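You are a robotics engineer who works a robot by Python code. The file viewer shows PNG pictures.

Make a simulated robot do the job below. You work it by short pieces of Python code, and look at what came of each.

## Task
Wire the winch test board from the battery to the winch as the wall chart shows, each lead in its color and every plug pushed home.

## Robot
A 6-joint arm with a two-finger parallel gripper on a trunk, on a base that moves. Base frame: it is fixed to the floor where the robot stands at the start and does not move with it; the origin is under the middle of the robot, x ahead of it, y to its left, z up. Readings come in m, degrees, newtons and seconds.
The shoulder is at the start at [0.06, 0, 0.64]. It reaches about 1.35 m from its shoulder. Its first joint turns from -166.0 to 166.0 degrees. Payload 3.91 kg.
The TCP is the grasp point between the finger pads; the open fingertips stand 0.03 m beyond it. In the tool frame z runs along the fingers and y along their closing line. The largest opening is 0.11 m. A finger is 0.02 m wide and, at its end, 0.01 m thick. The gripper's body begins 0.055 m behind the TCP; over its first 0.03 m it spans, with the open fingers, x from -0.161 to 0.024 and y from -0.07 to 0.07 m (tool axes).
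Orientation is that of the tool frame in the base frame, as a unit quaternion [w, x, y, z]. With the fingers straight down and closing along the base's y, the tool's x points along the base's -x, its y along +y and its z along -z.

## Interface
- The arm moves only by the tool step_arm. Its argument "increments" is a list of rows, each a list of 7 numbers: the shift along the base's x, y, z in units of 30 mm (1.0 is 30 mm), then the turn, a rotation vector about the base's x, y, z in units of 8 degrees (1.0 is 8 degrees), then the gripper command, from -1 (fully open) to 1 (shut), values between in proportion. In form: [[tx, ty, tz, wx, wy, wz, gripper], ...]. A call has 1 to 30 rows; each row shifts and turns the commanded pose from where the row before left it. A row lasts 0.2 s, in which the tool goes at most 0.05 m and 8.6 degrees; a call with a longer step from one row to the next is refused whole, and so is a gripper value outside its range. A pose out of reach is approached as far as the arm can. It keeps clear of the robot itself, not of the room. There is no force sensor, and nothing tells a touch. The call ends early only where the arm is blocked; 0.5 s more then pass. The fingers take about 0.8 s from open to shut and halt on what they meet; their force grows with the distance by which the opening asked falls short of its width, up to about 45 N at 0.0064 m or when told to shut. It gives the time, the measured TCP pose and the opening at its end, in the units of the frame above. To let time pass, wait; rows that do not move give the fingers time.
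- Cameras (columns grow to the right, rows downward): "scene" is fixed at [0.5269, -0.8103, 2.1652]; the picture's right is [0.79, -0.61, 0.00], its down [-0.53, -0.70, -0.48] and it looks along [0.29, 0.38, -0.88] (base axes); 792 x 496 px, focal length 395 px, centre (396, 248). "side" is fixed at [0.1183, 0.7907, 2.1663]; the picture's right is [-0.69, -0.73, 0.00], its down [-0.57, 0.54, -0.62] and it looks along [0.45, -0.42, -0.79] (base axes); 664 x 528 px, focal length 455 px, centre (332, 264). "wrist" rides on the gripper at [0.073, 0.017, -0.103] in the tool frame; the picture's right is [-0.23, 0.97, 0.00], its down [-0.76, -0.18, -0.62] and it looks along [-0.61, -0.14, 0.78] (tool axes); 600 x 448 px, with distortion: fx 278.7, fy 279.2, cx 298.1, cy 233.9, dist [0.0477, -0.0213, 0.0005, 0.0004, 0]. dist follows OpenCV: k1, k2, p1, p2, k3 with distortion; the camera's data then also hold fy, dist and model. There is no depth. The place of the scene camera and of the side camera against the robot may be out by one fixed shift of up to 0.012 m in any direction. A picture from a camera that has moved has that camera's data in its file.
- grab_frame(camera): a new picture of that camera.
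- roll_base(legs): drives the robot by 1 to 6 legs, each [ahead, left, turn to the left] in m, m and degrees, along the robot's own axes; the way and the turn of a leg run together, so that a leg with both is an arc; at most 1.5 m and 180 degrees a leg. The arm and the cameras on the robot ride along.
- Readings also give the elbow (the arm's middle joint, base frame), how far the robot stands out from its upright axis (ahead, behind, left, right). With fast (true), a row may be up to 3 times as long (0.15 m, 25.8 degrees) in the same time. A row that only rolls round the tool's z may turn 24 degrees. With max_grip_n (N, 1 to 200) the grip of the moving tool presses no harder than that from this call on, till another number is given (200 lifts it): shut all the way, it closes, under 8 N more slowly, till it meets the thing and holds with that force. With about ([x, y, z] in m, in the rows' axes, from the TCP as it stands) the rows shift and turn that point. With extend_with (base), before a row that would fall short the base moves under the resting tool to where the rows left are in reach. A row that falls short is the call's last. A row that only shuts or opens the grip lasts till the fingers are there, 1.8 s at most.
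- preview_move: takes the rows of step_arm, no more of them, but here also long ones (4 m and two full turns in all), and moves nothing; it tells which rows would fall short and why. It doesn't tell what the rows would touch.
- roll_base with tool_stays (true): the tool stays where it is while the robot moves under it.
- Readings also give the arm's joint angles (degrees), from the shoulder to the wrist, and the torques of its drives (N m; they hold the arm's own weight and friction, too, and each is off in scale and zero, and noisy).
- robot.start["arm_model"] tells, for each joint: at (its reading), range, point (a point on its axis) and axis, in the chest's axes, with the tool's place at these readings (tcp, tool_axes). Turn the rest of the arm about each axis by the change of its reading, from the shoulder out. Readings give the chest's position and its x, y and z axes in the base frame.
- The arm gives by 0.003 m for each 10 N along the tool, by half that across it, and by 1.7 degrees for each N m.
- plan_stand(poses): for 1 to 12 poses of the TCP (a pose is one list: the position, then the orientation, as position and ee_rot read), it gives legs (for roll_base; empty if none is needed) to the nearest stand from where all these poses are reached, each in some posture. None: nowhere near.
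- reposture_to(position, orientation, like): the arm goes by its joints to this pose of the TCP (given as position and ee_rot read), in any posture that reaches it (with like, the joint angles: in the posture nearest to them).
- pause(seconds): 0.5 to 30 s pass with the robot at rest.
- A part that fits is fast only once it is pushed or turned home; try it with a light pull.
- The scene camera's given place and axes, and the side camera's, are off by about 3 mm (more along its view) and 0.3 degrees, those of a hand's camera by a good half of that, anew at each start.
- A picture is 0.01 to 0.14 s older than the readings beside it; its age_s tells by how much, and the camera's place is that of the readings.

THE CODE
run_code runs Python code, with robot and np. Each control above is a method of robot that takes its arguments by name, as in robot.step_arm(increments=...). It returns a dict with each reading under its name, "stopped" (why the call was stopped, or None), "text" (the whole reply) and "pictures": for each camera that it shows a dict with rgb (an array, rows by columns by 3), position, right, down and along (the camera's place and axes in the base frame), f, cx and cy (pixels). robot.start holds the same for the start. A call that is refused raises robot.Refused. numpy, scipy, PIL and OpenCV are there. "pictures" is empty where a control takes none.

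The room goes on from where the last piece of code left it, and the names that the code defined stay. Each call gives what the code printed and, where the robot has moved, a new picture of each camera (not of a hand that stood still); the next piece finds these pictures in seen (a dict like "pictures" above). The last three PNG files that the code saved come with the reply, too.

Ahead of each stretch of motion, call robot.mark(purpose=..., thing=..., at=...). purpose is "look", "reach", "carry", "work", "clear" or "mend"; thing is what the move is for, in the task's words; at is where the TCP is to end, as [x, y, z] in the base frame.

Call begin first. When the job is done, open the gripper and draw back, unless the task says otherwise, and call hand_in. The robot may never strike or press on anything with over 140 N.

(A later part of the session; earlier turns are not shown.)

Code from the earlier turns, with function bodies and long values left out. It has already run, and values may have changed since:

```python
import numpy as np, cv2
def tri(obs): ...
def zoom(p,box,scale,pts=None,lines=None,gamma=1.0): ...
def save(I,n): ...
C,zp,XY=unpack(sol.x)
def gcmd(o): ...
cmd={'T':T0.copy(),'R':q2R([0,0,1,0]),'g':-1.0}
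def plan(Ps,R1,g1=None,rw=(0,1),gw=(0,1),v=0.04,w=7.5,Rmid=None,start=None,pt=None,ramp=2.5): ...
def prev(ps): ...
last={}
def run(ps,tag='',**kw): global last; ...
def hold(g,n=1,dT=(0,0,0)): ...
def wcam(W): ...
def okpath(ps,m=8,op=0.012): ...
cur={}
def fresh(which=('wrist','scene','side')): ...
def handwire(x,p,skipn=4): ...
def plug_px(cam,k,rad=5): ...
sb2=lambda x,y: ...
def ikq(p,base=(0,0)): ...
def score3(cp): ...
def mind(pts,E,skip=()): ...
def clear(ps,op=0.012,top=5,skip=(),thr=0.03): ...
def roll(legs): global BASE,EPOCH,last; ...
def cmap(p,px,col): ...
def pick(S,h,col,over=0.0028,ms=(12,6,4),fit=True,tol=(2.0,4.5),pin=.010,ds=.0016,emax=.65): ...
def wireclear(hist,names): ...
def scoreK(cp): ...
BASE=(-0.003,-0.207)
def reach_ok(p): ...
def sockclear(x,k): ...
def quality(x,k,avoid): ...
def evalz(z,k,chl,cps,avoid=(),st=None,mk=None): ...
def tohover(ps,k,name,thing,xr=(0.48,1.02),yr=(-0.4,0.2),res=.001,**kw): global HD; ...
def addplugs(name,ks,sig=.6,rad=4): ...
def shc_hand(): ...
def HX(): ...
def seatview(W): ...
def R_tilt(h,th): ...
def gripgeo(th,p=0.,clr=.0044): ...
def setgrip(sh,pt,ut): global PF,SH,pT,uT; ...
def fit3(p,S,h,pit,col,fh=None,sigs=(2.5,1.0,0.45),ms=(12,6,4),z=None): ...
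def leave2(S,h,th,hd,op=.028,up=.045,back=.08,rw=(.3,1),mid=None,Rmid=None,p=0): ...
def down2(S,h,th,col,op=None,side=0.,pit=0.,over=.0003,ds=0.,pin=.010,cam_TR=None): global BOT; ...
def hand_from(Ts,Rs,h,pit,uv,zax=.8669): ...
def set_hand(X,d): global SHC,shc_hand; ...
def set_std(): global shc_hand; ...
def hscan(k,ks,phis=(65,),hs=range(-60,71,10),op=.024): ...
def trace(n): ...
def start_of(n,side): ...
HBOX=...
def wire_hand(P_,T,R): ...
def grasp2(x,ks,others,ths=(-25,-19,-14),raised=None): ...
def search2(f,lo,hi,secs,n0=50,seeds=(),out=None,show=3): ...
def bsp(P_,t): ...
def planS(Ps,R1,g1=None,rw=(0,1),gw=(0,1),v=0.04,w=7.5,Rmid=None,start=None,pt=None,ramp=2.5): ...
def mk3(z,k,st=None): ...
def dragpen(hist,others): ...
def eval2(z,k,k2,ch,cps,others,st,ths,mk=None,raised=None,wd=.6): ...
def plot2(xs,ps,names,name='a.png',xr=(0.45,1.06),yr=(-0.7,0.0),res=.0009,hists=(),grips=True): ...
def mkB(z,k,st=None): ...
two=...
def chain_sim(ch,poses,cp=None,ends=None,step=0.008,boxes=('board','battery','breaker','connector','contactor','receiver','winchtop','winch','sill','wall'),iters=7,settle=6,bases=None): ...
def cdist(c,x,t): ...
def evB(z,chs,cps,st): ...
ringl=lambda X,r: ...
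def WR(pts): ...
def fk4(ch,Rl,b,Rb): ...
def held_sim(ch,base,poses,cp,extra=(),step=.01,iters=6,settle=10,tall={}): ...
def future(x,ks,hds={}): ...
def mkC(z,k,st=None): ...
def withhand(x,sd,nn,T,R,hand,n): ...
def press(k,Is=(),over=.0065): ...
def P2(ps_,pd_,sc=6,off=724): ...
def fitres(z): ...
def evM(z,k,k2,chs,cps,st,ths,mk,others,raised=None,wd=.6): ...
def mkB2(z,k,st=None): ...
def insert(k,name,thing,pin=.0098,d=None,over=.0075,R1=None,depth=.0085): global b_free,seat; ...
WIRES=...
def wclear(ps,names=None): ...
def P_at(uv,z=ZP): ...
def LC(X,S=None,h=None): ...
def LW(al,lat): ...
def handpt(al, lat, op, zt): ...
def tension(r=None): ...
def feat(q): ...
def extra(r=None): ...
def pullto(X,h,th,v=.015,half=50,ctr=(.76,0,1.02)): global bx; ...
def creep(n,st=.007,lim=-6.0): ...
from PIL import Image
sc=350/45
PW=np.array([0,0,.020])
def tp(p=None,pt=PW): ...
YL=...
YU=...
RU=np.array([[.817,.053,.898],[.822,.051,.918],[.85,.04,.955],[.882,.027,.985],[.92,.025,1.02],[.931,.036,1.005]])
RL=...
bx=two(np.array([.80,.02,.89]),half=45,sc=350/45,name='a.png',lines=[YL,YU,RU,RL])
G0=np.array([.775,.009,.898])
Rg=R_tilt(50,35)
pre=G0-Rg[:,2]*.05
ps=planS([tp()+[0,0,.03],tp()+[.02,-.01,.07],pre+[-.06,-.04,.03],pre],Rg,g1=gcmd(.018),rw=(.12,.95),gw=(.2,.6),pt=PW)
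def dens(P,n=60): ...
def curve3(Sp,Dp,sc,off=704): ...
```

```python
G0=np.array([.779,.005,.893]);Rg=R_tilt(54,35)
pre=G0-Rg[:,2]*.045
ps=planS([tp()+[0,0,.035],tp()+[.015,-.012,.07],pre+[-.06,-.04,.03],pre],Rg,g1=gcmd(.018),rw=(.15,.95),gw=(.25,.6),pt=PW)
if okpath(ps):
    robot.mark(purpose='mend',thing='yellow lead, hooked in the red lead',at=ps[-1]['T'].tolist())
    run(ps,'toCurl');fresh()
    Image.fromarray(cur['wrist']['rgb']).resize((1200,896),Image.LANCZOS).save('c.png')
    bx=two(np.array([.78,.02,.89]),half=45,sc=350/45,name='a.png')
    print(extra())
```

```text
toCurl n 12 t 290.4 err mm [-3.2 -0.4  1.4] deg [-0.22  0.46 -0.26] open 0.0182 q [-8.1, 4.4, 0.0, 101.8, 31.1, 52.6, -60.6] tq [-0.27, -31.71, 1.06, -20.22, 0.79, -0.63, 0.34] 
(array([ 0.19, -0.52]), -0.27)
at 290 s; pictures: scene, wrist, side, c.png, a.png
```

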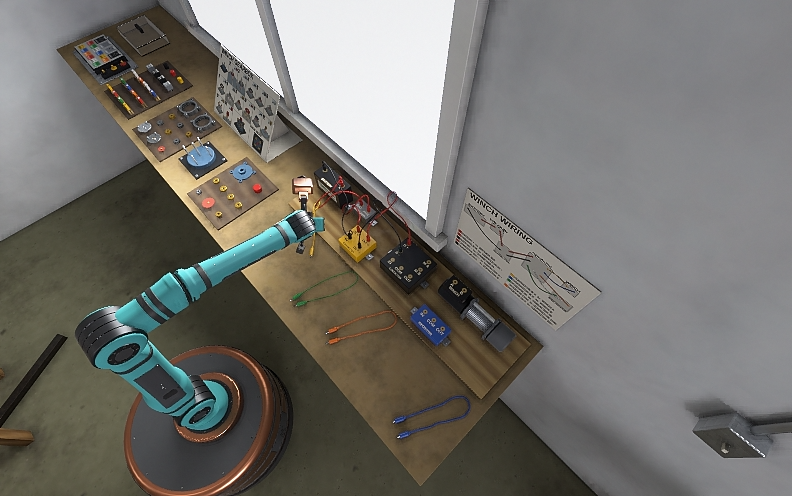

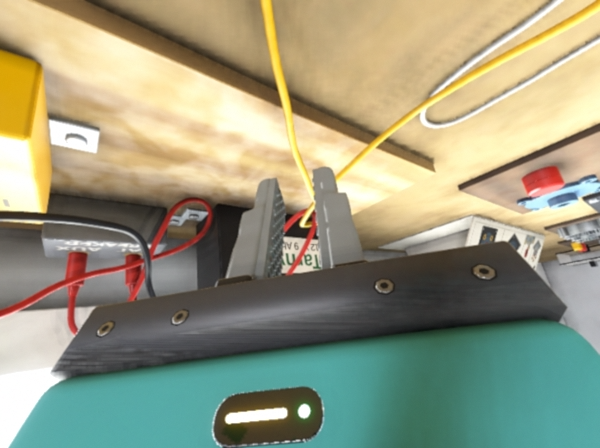

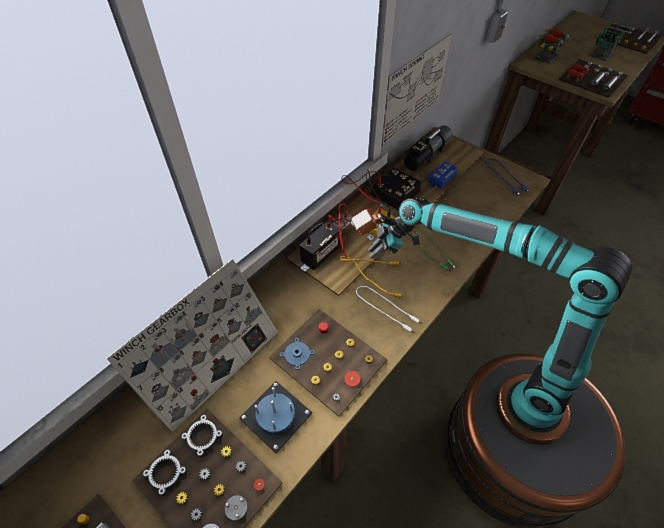

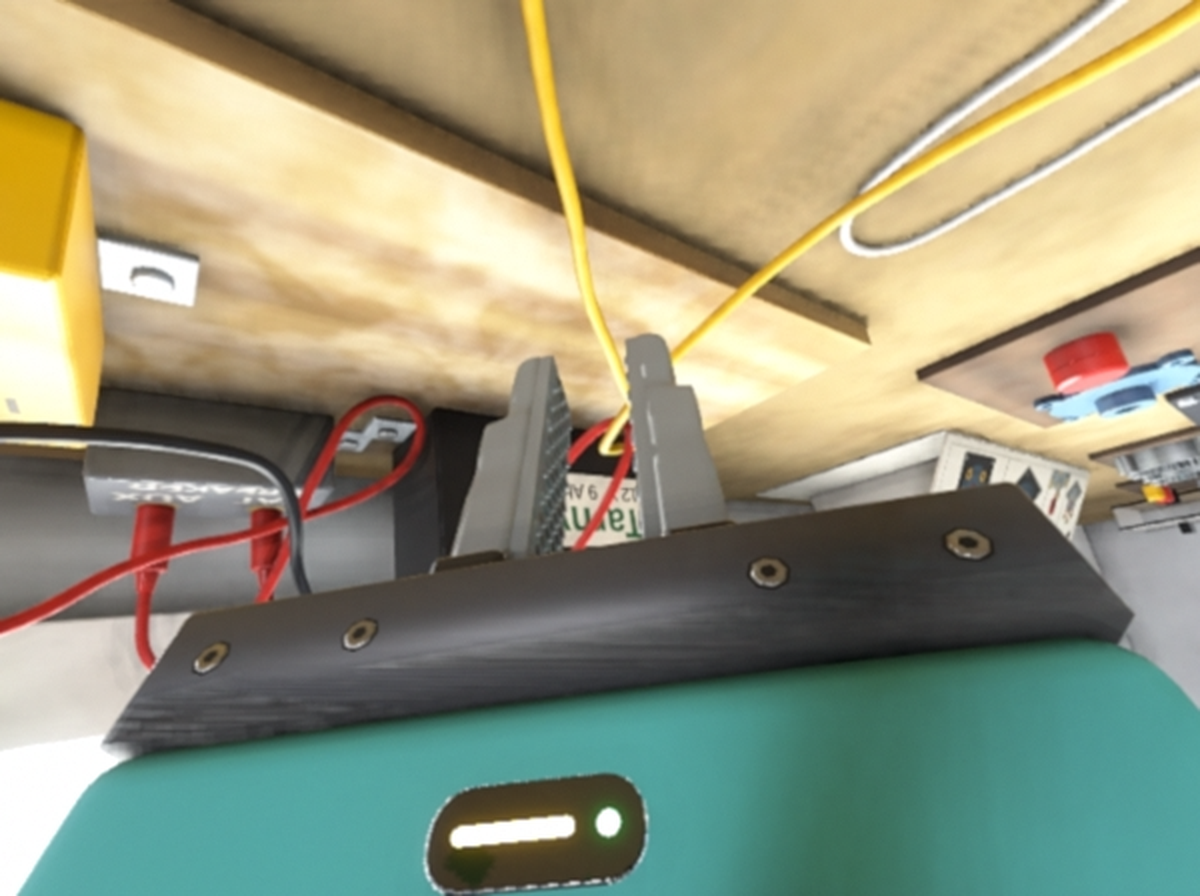

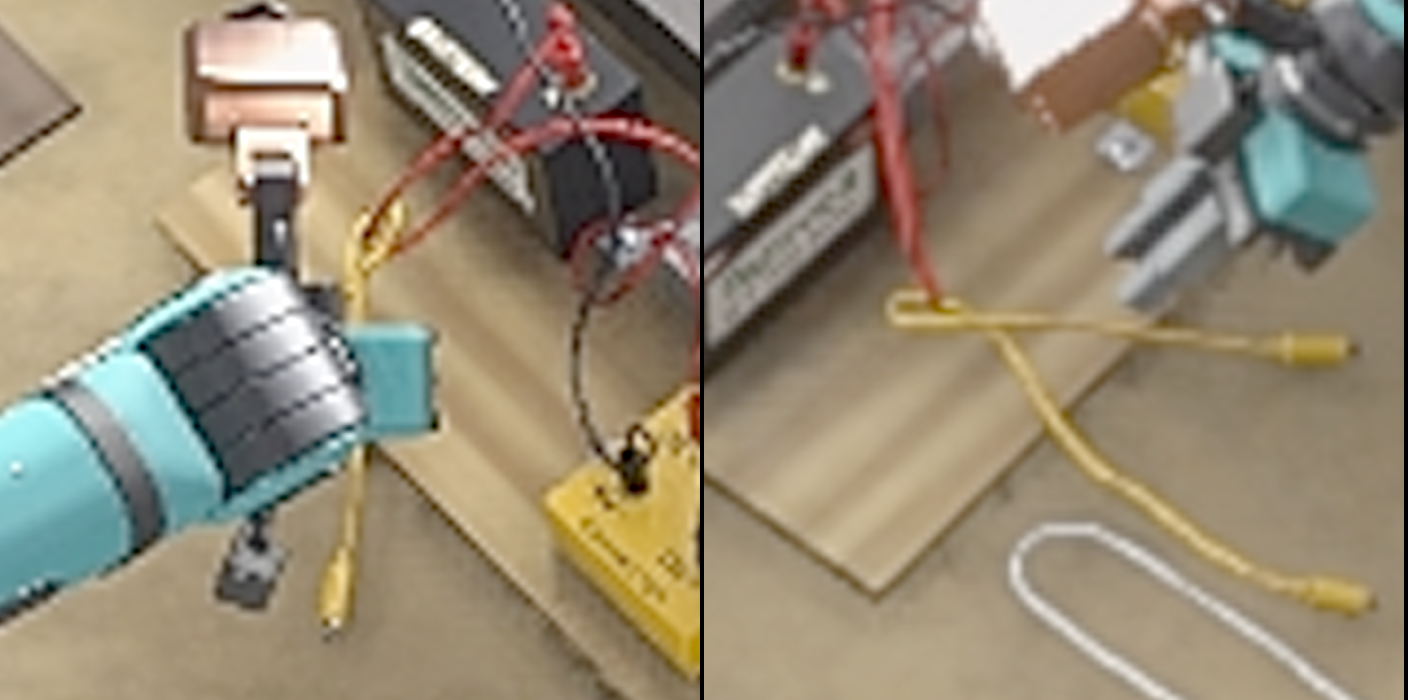

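```python
Wc,Tw,Rw=wcam(cur['wrist'])
Dd=dens(np.array([[900,322,0],[960,322,0],[1020,325,0],[1100,332,0],[1190,341,0],[1270,348,0]],float),200)[:,:2]
out=[]
for w in [(532,10),(545,100),(565,180),(580,240),(590,300),(607,345),(624,385)]:
    r=[tri([(Wc,w[0]/2-.25,w[1]/2-.25),(C['D'],*((d-[704,0])/sc+bx[1][:2]))]) for d in Dd];i=int(np.argmin([x[1][0] for x in r]));out.append(r[i][0]);print(w,r[i])
YLw=np.array(out)
save(zoom(Wc,(240,120,390,290),6,pts=[G0],lines=[YLw,RU,RL]),'c.png')
save(zoom(Wc,(270,180,340,260),12),'b.png')
print((YLw-G0)@Rg)
```

```text
(532, 10) (array([ 0.7251, -0.0567,  0.8741]), [0.1, 0.1])
(545, 100) (array([ 0.7373, -0.0443,  0.876 ]), [0.1, 0.1])
(565, 180) (array([ 0.7481, -0.0301,  0.8811]), [0.0, 0.0])
(580, 240) (array([ 0.7584, -0.0167,  0.8859]), [0.0, 0.0])
(590, 300) (array([0.774 , 0.0005, 0.8899]), [0.1, 0.1])
(607, 345) (array([0.7828, 0.0154, 0.8971]), [0.0, 0.0])
(624, 385) (array([0.7915, 0.0311, 0.9047]), [0.1, 0.1])
[[ 0.0777  0.0073 -0.0313]
 [ 0.0625  0.0048 -0.023 ]
 [ 0.0449  0.0044 -0.0169]
 [ 0.0284  0.0039 -0.0112]
 [ 0.0072  0.0014 -0.0012]
 [-0.011   0.003   0.0028]
 [-0.0301  0.0052  0.0067]]
at 290 s; pictures: c.png, b.png
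```

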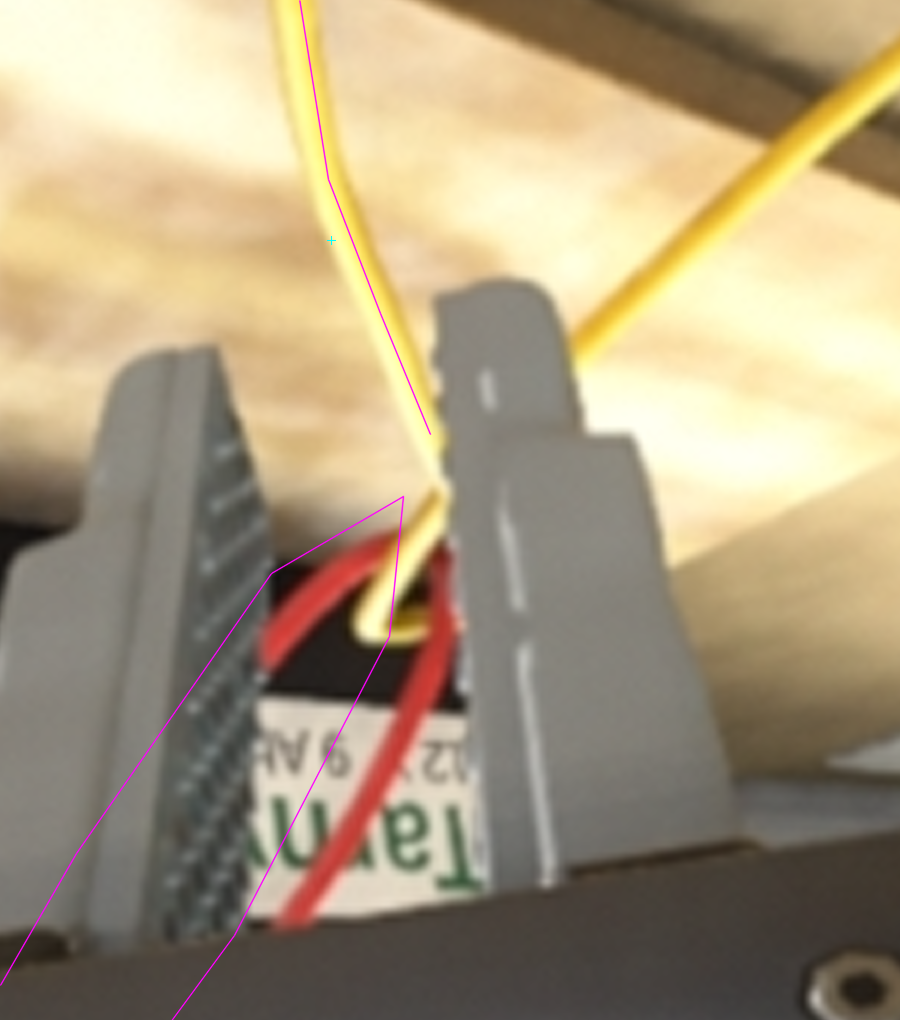

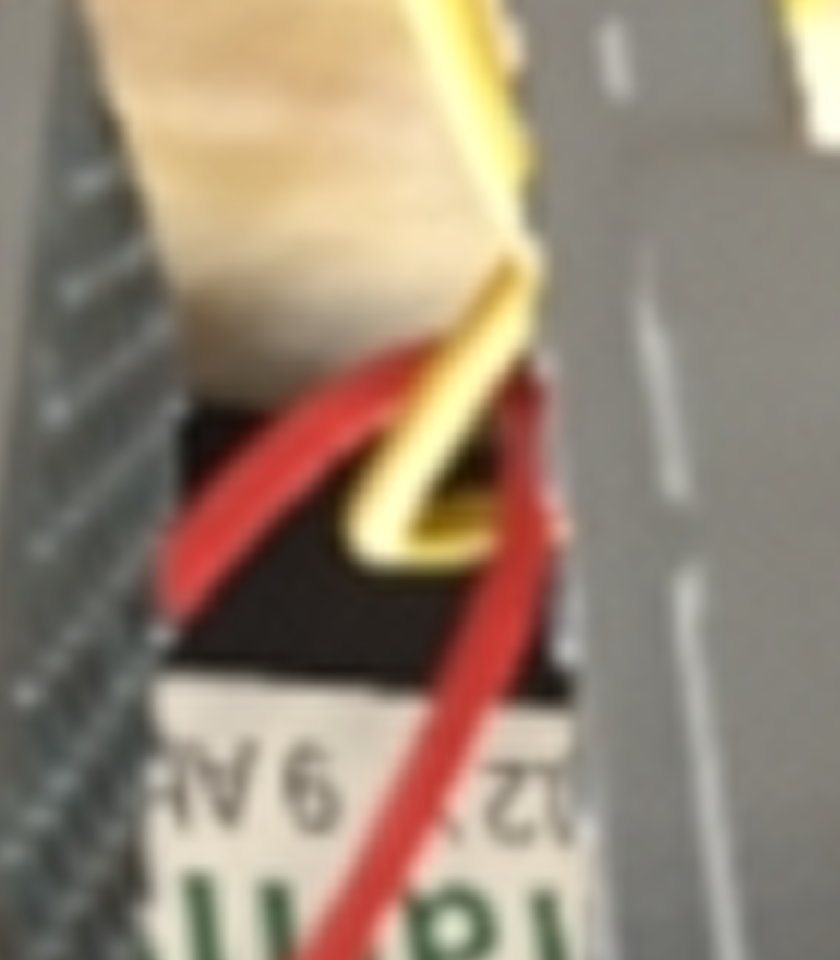

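```python
G0=np.array([.7845,.0180,.8975])
ps=plan([tp()+(G0-tp())*.5,G0],Rg,pt=PW,v=.02,ramp=1.5)
if okpath(ps):
    robot.mark(purpose='mend',thing='yellow lead, hooked in the red lead',at=ps[-1]['T'].tolist())
    run(ps,'inCurl');fresh(('wrist',));Wc,Tw,Rw=wcam(cur['wrist'])
    save(zoom(Wc,(220,110,400,290),5,pts=[G0]),'c.png')
```

```text
inCurl n 5 t 291.8 err mm [-1.1 -0.4  0.6] deg [-0.19  0.47 -0.36] open 0.0182 q [-10.8, 7.6, 0.0, 101.5, 31.3, 48.8, -59.6] tq [-0.83, -35.29, 0.86, -19.95, 0.82, -0.71, 0.37] 
at 292 s; pictures: scene, wrist, side, c.png
```

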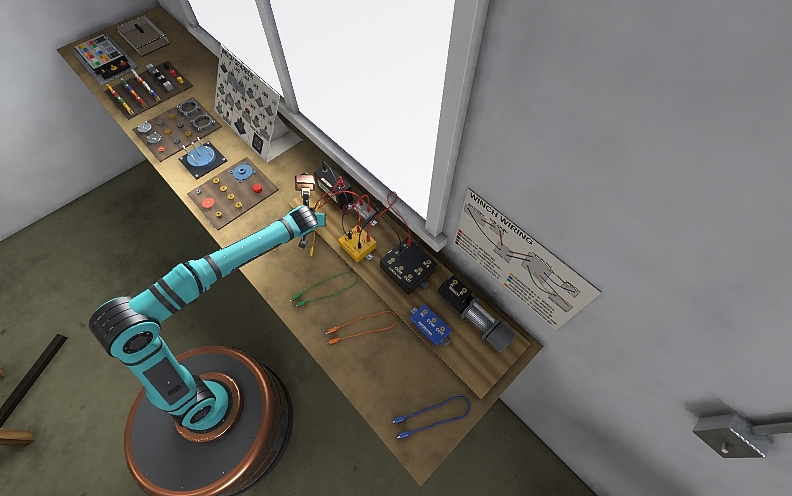

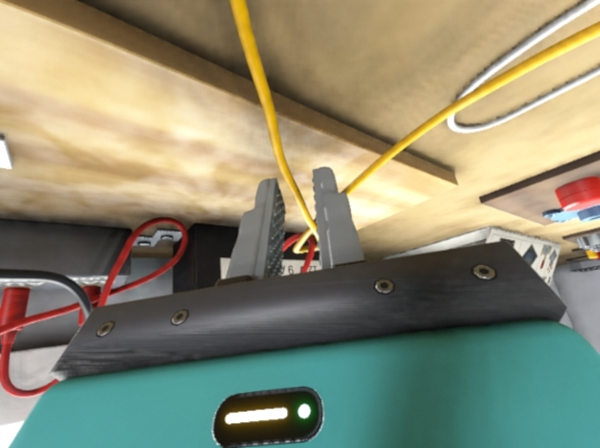

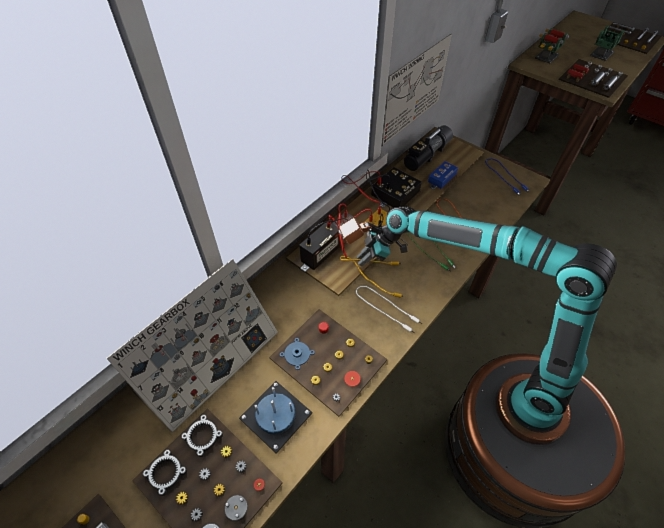

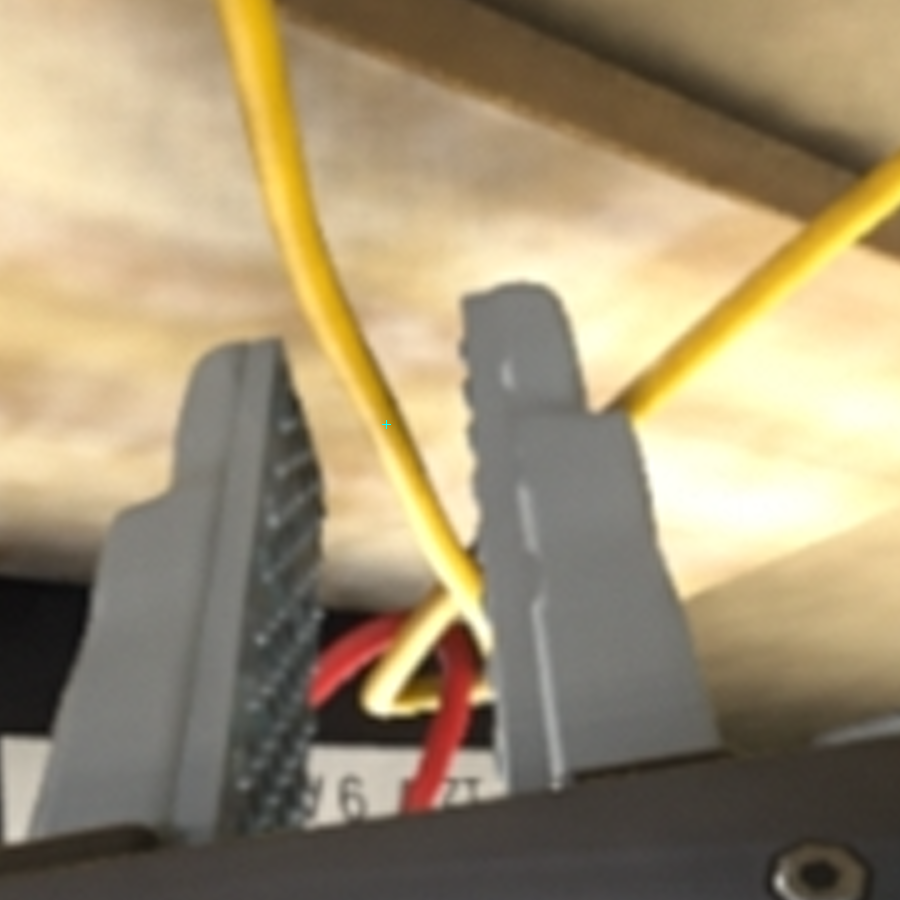

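```python
run(hold(1.0),'pinch')
if last['opening']>0.0005 or True:
    fresh(('wrist',));I0=zoom(wcam(cur['wrist'])[0],(220,110,400,290),3.9)
    ps=planS([np.array([.794,.034,.918]),np.array([.795,.07,.93]),np.array([.803,.112,.936])],R_tilt(68,35),pt=PW,v=.02,ramp=1.5,rw=(.1,1))
    print(last['opening'],np.array([tp(p) for p in ps]).round(3),clear(ps,.004))
    save(I0,'c.png')
```

```text
pinch n 1 t 292.3 err mm [-1.5 -0.   0.2] deg [-0.19  0.47 -0.36] open 0.0031 q [-10.8, 7.6, 0.0, 101.5, 31.3, 48.7, -59.6] tq [-1.02, -35.53, 1.15, -19.51, 0.76, -0.54, 0.25] 
0.0031 [[0.786 0.022 0.902]
 [0.791 0.036 0.913]
 [0.794 0.052 0.921]
 [0.796 0.07  0.927]
 [0.799 0.088 0.932]
 [0.802 0.106 0.935]
 [0.803 0.112 0.936]] [(('fingers', 'board'), 20, 0), (('fingers', 'table'), 28, 0)]
at 292 s; pictures: scene, wrist, side, c.png
```

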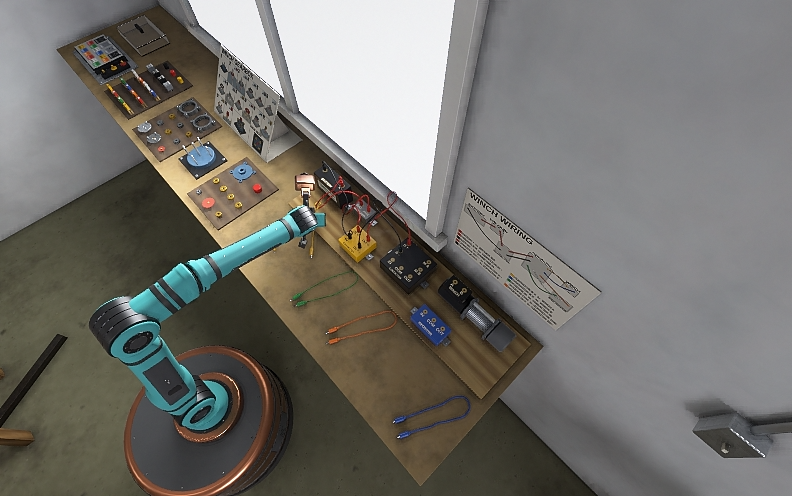

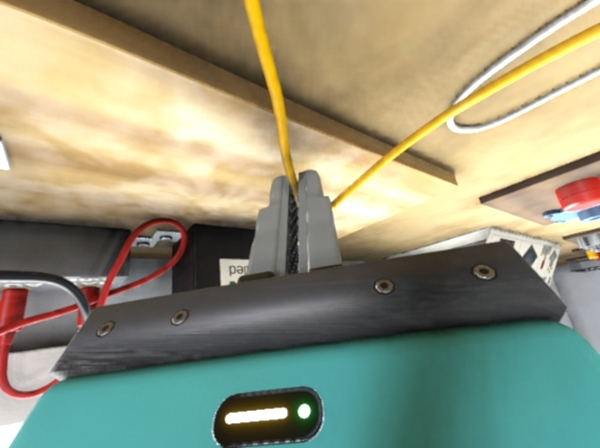

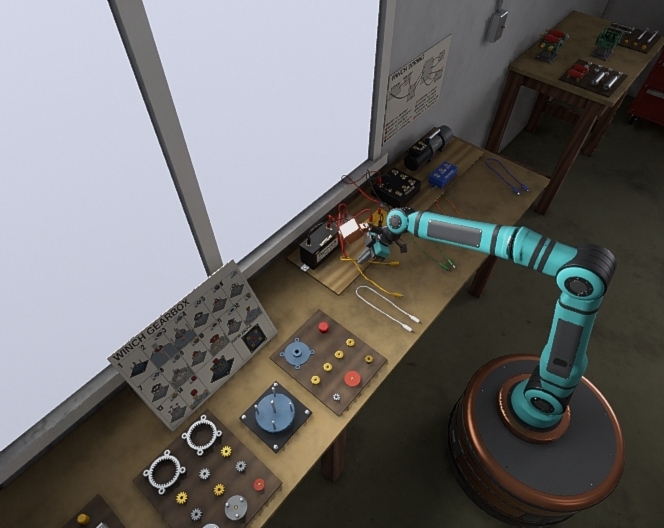

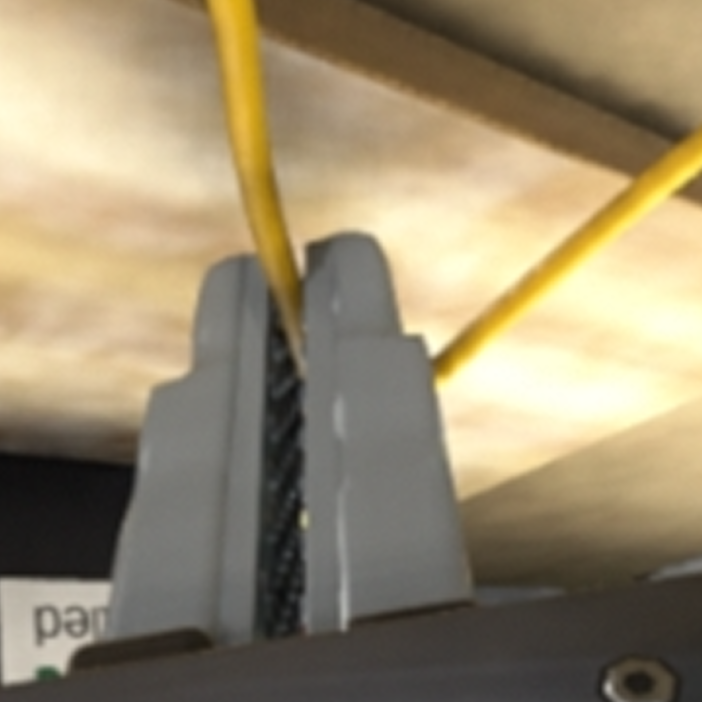

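```python
ps=planS([np.array([.791,.033,.921]),np.array([.790,.07,.932]),np.array([.802,.115,.936])],R_tilt(68,35),pt=PW,v=.02,ramp=1.5,rw=(.1,1))
if okpath(ps):
    robot.mark(purpose='mend',thing='yellow lead, slid off the red lead',at=ps[-1]['T'].tolist())
    run(ps,'slide1');fresh();print(extra())
    bx=two(np.array([.80,.07,.91]),half=45,sc=350/45,name='a.png')
```

```text
slide1 n 7 t 294.5 err mm [-1.   1.  -1.6] deg [-0.52  0.05 -0.34] open 0.0031 q [-16.7, 12.6, 0.0, 91.1, 31.7, 57.1, -64.5] tq [-1.48, -41.25, 0.87, -20.23, 0.84, -0.45, 0.37] 
(array([-0.4 , -0.35]), -1.48)
at 294 s; pictures: scene, wrist, side, a.png
```

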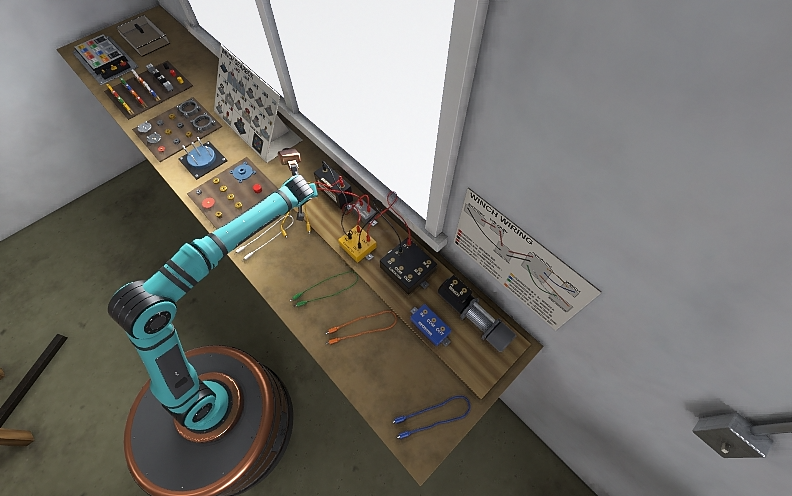

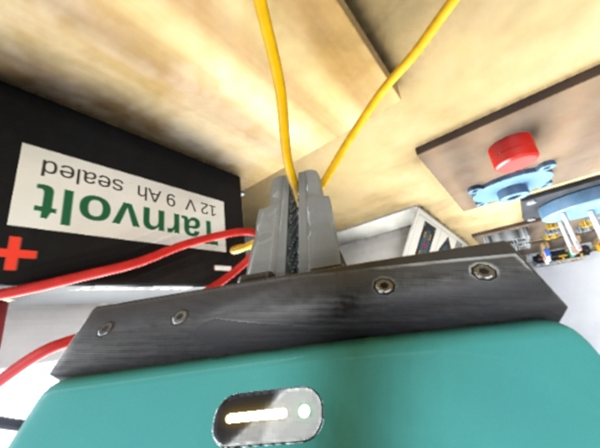

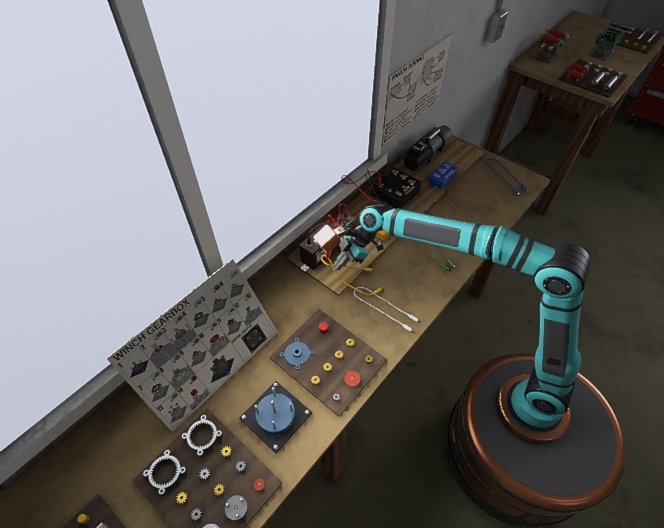

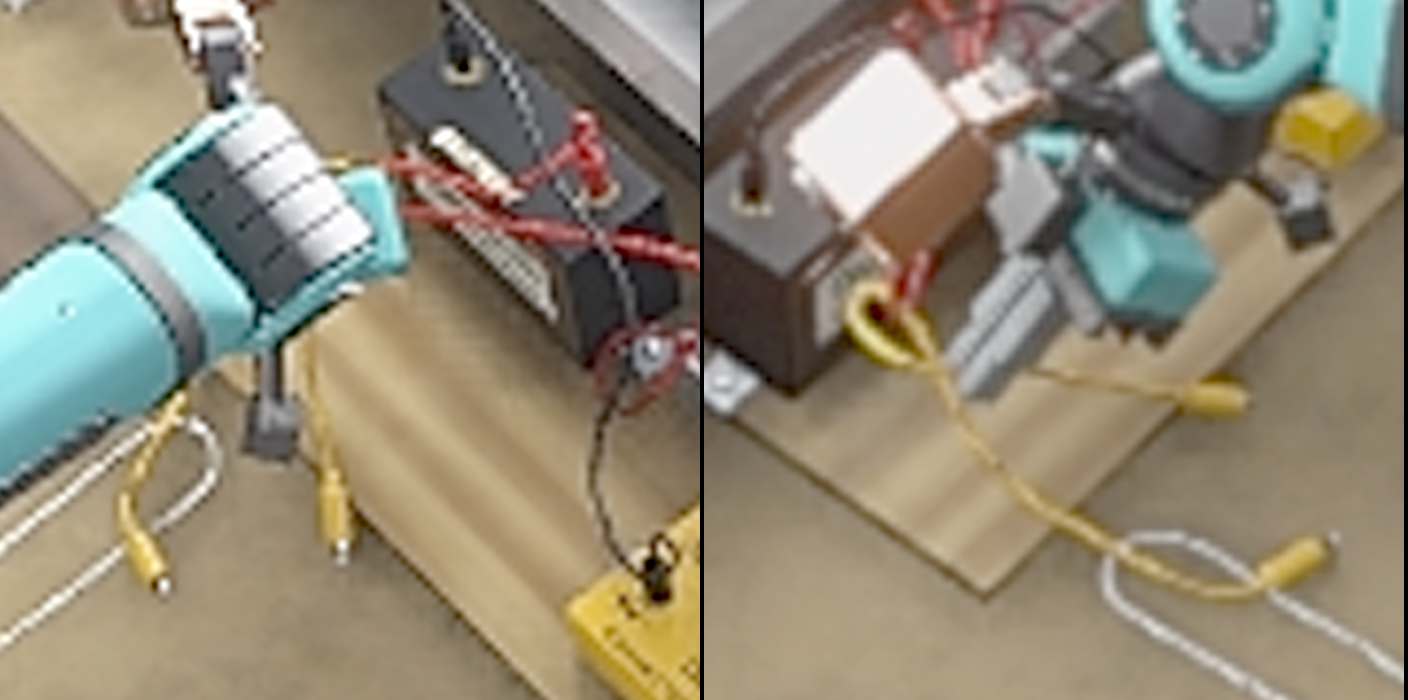

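```python
Wc,Tw,Rw=wcam(cur['wrist'])
save(zoom(Wc,(170,130,400,300),5),'c.png')
# average several frames for less grain
def avg(c,n=6):
    P=[robot.grab_frame(camera=c)['pictures'][c] for _ in range(n)];q=dict(P[0]);q['rgb']=np.mean([p['rgb'] for p in P],0).astype(np.uint8);return q
cur['side']=avg('side',4);cur['scene']=avg('scene',4)
bx=two(np.array([.825,.14,.935]),half=20,sc=17.5,name='a.png')
print(tp())
```

```text
[0.802 0.115 0.936]
at 294 s; pictures: c.png, a.png
```

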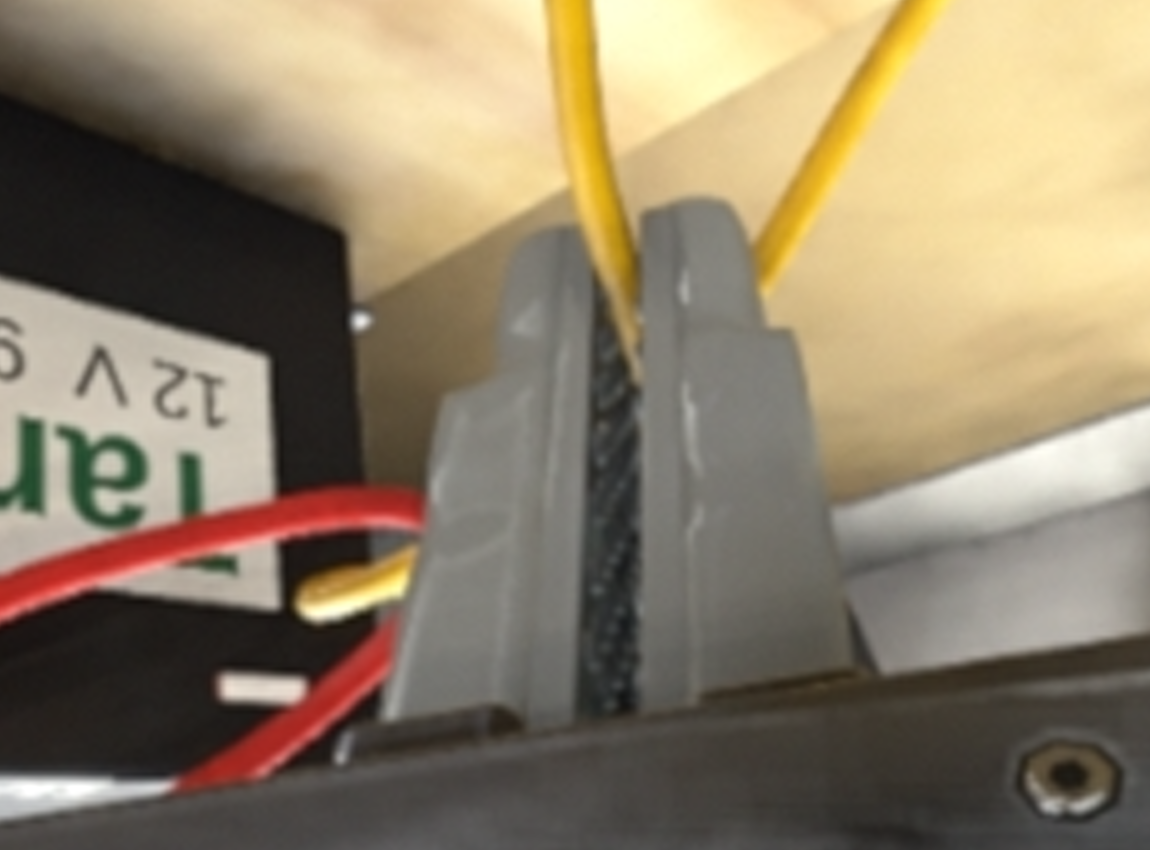

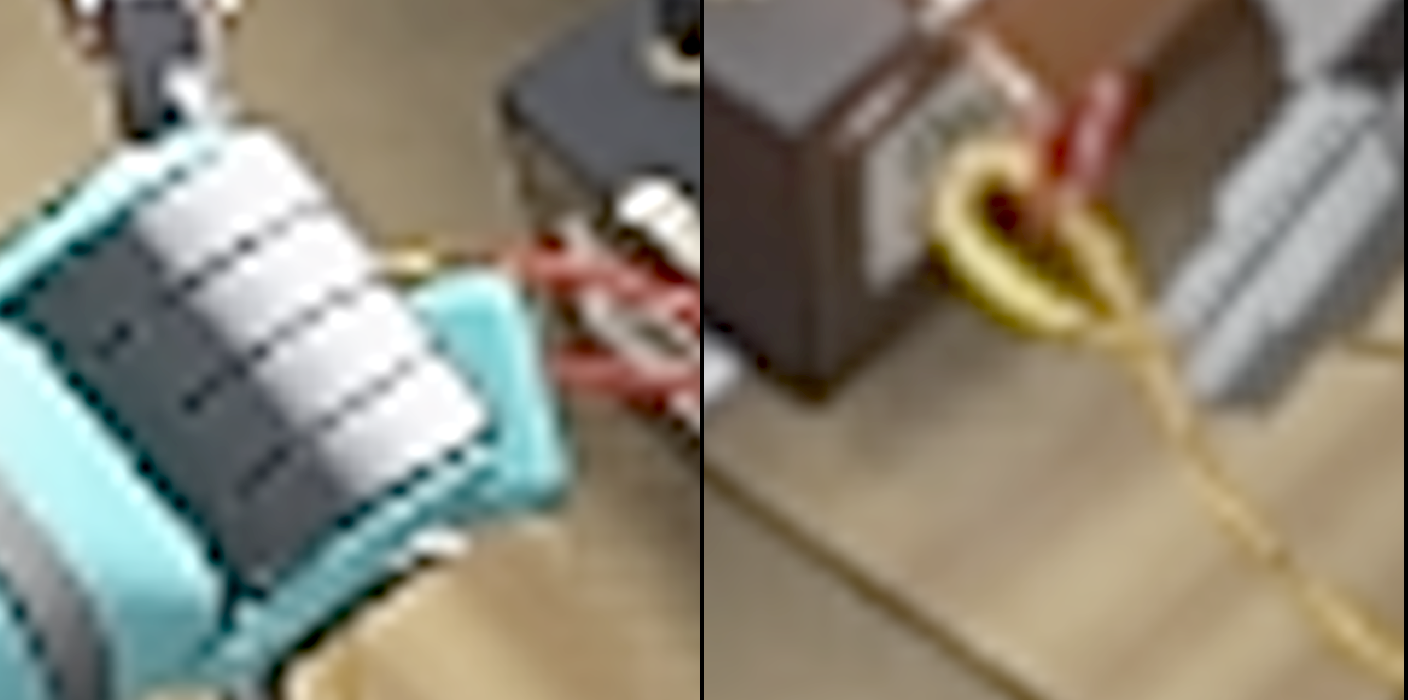

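```python
ps=planS([np.array([.79,.075,.965]),np.array([.79,.035,1.01]),np.array([.805,.025,1.055])],R_tilt(30,85),pt=PW,v=.025,w=6,ramp=1.5,rw=(0,1))
print(len(ps),prev(ps),clear(ps,.004),[ikq(p,BASE) for p in ps])
apexT=(np.array([.845,.175,.95])-cmd['T'])@cmd['R'];ringT=(np.array([.838,.138,.945])-cmd['T'])@cmd['R']
print(P2((410,262),(990,160),17.5,704))
for p in ps:
    X=tp(p,ringT);print(tp(p).round(3),X.round(3),round(np.linalg.norm(X-[.931,.036,1.01]),3),round(np.linalg.norm(X-[.96,-.044,.955]),3))
```

```text
13 every row is in reach [] [(17, 61, np.float64(0.867)), (15, 58, np.float64(0.849)), (13, 53, np.float64(0.83)), (11, 48, np.float64(0.812)), (10, 43, np.float64(0.794)), (8, 38, np.float64(0.776)), (7, 34, np.float64(0.759)), (6, 30, np.float64(0.744)), (5, 26, np.float64(0.729)), (5, 23, np.float64(0.717)), (4, 22, np.float64(0.708)), (4, 21, np.float64(0.708)), (4, 21, np.float64(0.713))]
(array([0.8461, 0.1332, 0.9632]), [4.9, 4.9])
[0.8   0.109 0.941] [0.836 0.132 0.95 ] 0.147 0.215
[0.797 0.093 0.953] [0.833 0.114 0.966] 0.132 0.203
[0.795 0.084 0.962] [0.832 0.101 0.978] 0.123 0.195
[0.794 0.076 0.97 ] [0.831 0.09  0.988] 0.116 0.189
[0.794 0.069 0.977] [0.83  0.08  0.998] 0.111 0.185
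[0.793 0.063 0.985] [0.829 0.07  1.008] 0.107 0.182
[0.793 0.057 0.992] [0.828 0.061 1.018] 0.106 0.18
[0.794 0.051 0.999] [0.828 0.052 1.027] 0.106 0.179
[0.795 0.046 1.008] [0.827 0.043 1.037] 0.108 0.179
[0.796 0.04  1.017] [0.826 0.033 1.048] 0.112 0.18
[0.798 0.034 1.029] [0.826 0.024 1.06 ] 0.117 0.183
[0.803 0.027 1.048] [0.829 0.014 1.08 ] 0.126 0.19
[0.805 0.025 1.055] [0.831 0.011 1.087] 0.129 0.193
at 294 s; pictures: scene, wrist, side
```

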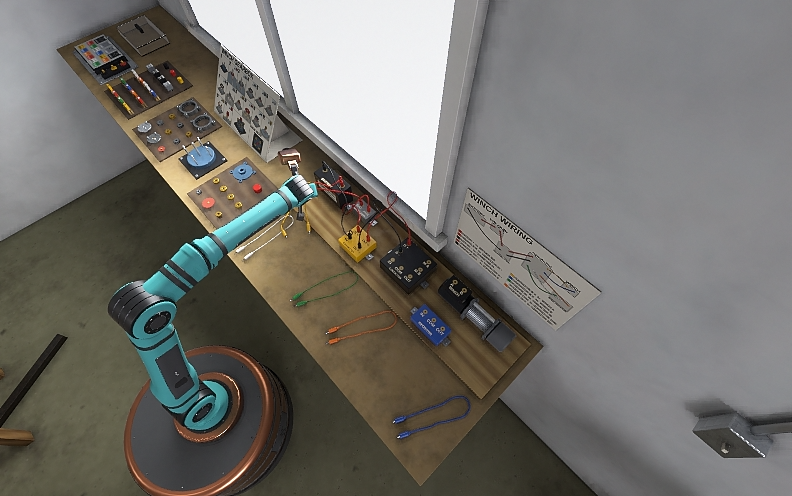

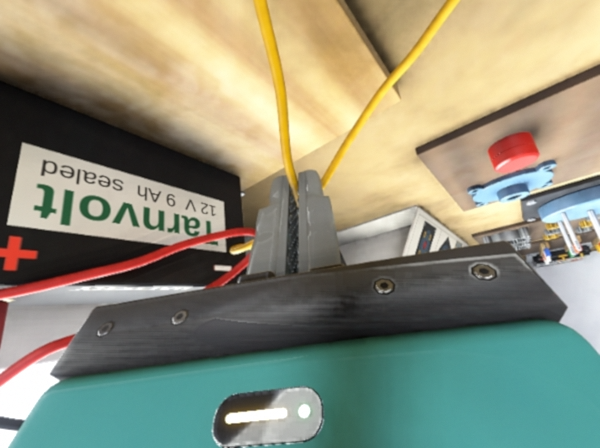

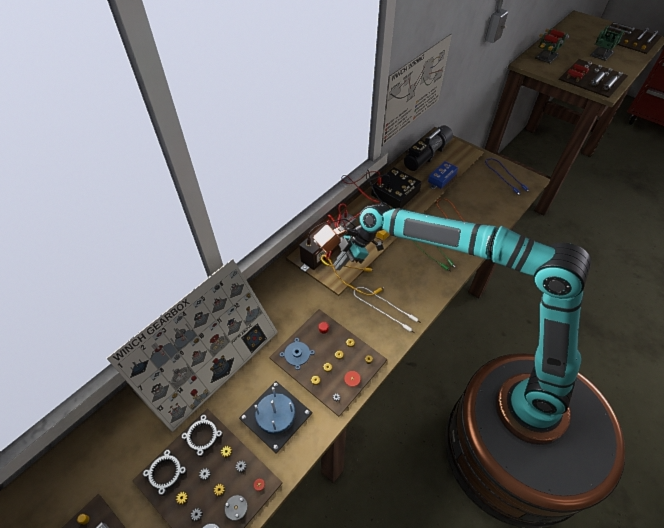

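```python
ps=planS([np.array([.782,.085,.965]),np.array([.772,.04,1.02]),np.array([.795,.025,1.085])],R_tilt(38,85),pt=PW,v=.025,w=6,ramp=1.5,rw=(0,1))
for p in ps[::2]:
    X=tp(p,ringT);print(tp(p).round(3),X.round(3),round(np.linalg.norm(X-[.931,.036,1.01]),3),round(np.linalg.norm(X-[.96,-.044,.955]),3),ikq(p,BASE))
if okpath(ps):
    robot.mark(purpose='mend',thing='yellow lead, lifted out of the red lead',at=ps[-1]['T'].tolist())
    run(ps,'tipup');fresh();print(extra())
    bx=two(np.array([.80,.04,1.0]),half=50,sc=7,name='a.png')
    Image.fromarray(cur['wrist']['rgb'][::-1,::-1]).resize((1200,896),Image.LANCZOS).save('c.png')
```

```text
[0.799 0.11  0.941] [0.835 0.133 0.95 ] 0.149 0.217 (17, 62, np.float64(0.867))
[0.787 0.085 0.969] [0.824 0.104 0.984] 0.129 0.203 (13, 55, np.float64(0.834))
[0.783 0.07  0.989] [0.82  0.083 1.01 ] 0.121 0.197 (9, 47, np.float64(0.8))
[0.782 0.057 1.008] [0.817 0.064 1.034] 0.12 0.196 (7, 40, np.float64(0.768))
[0.783 0.046 1.029] [0.815 0.045 1.058] 0.126 0.199 (5, 34, np.float64(0.741))
[0.787 0.034 1.056] [0.816 0.027 1.088] 0.139 0.209 (3, 30, np.float64(0.724))
[0.795 0.025 1.085] [0.822 0.015 1.117] 0.154 0.221 (3, 29, np.float64(0.734))
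tipup n 13 t 297.8 err mm [-2.7  0.5  1. ] deg [-0.23  0.15 -0.33] open 0.0031 q [-9.9, -1.9, 0.0, 109.9, 111.6, 30.6, -117.6] tq [-0.99, -26.42, 0.89, -20.47, 0.75, 0.6, 0.34] 
(array([-0.58, -0.35]), -0.99)
at 299 s; pictures: scene, wrist, side, a.png, c.png
```

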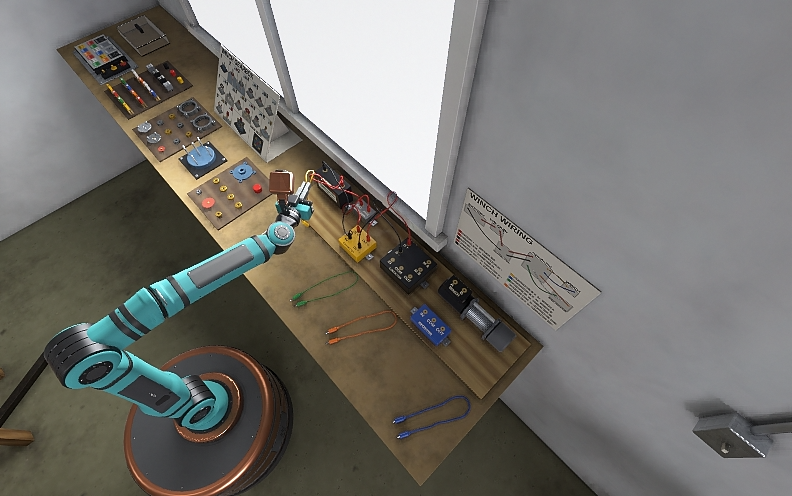

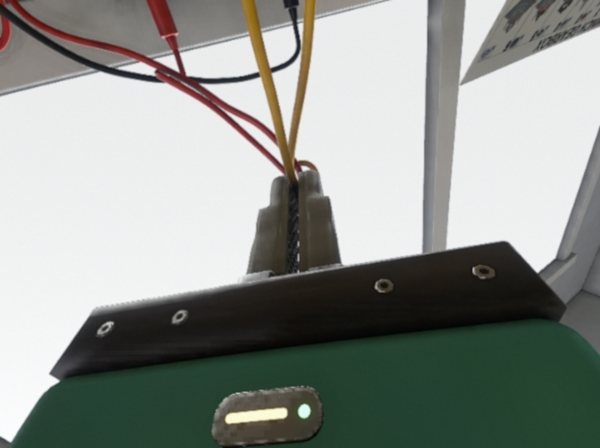

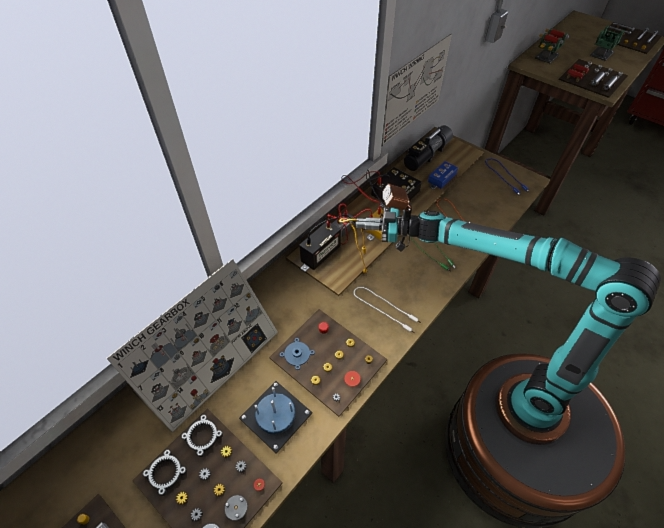

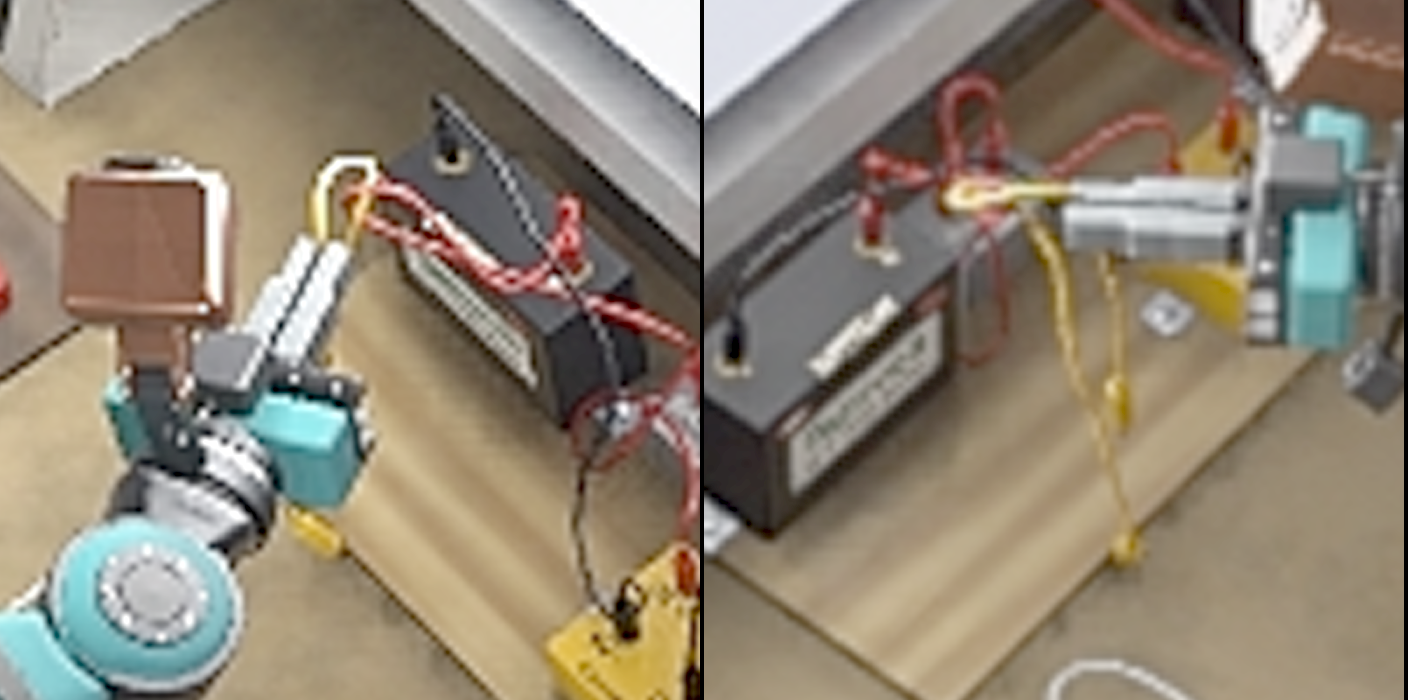

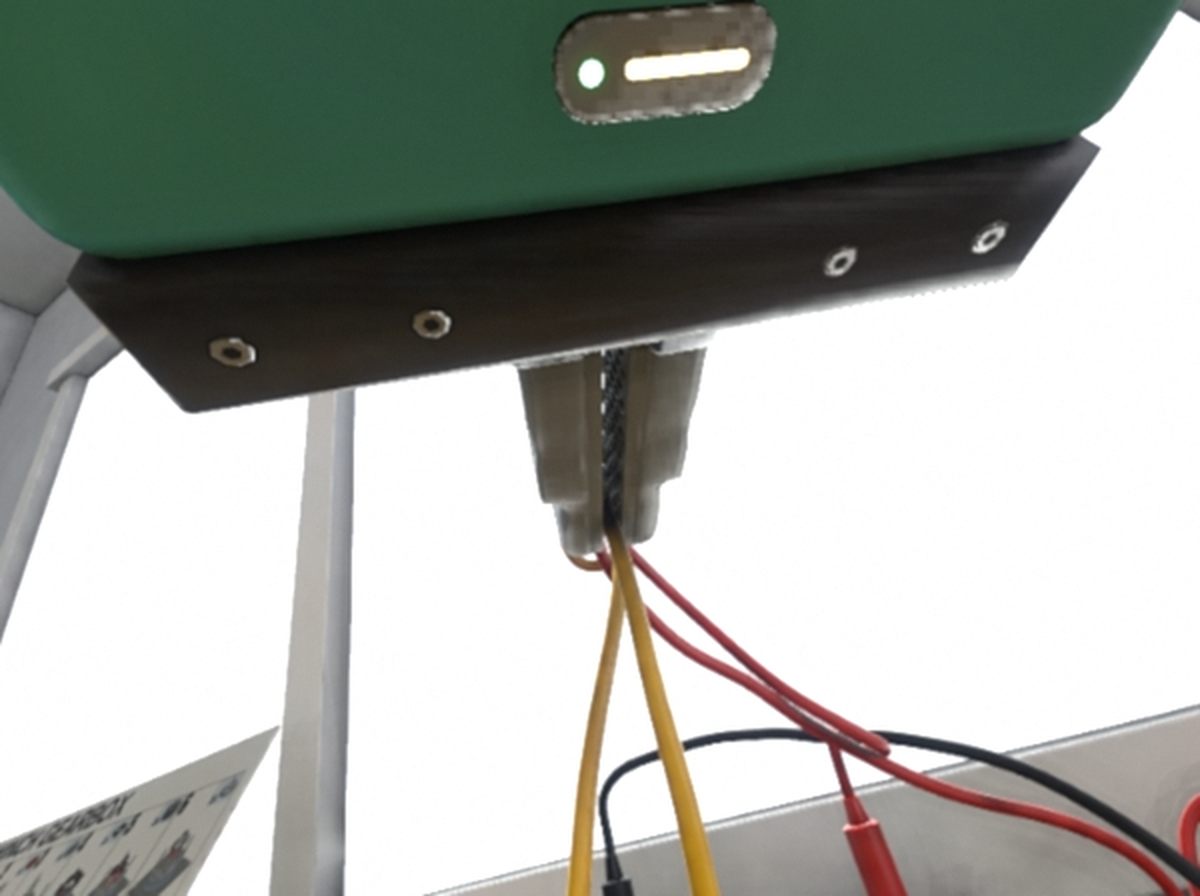

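```python
ps=planS([np.array([.825,.022,1.115]),np.array([.845,.018,1.165])],R_tilt(38,92),pt=PW,v=.018,w=6,ramp=1.5,rw=(0,1))
if okpath(ps):
    robot.mark(purpose='mend',thing='yellow lead, lifted out of the red lead',at=ps[-1]['T'].tolist())
    run(ps,'lift2');fresh();print(extra())
    bx=two(np.array([.85,.03,1.06]),half=50,sc=7,name='a.png')
    Image.fromarray(cur['wrist']['rgb'][::-1,::-1]).resize((1200,896),Image.LANCZOS).save('c.png')
```

```text
lift2 n 7 t 301.4 err mm [-0.9 -0.2  0.2] deg [-0.03  0.1  -0.36] open 0.0031 q [-8.5, 1.7, 0.0, 100.5, 114.0, 32.5, -116.7] tq [-0.81, -31.01, 0.8, -20.87, 0.84, 0.6, 0.29] 
(array([-0.68, -0.53]), -0.81)
at 303 s; pictures: scene, wrist, side, a.png, c.png
```

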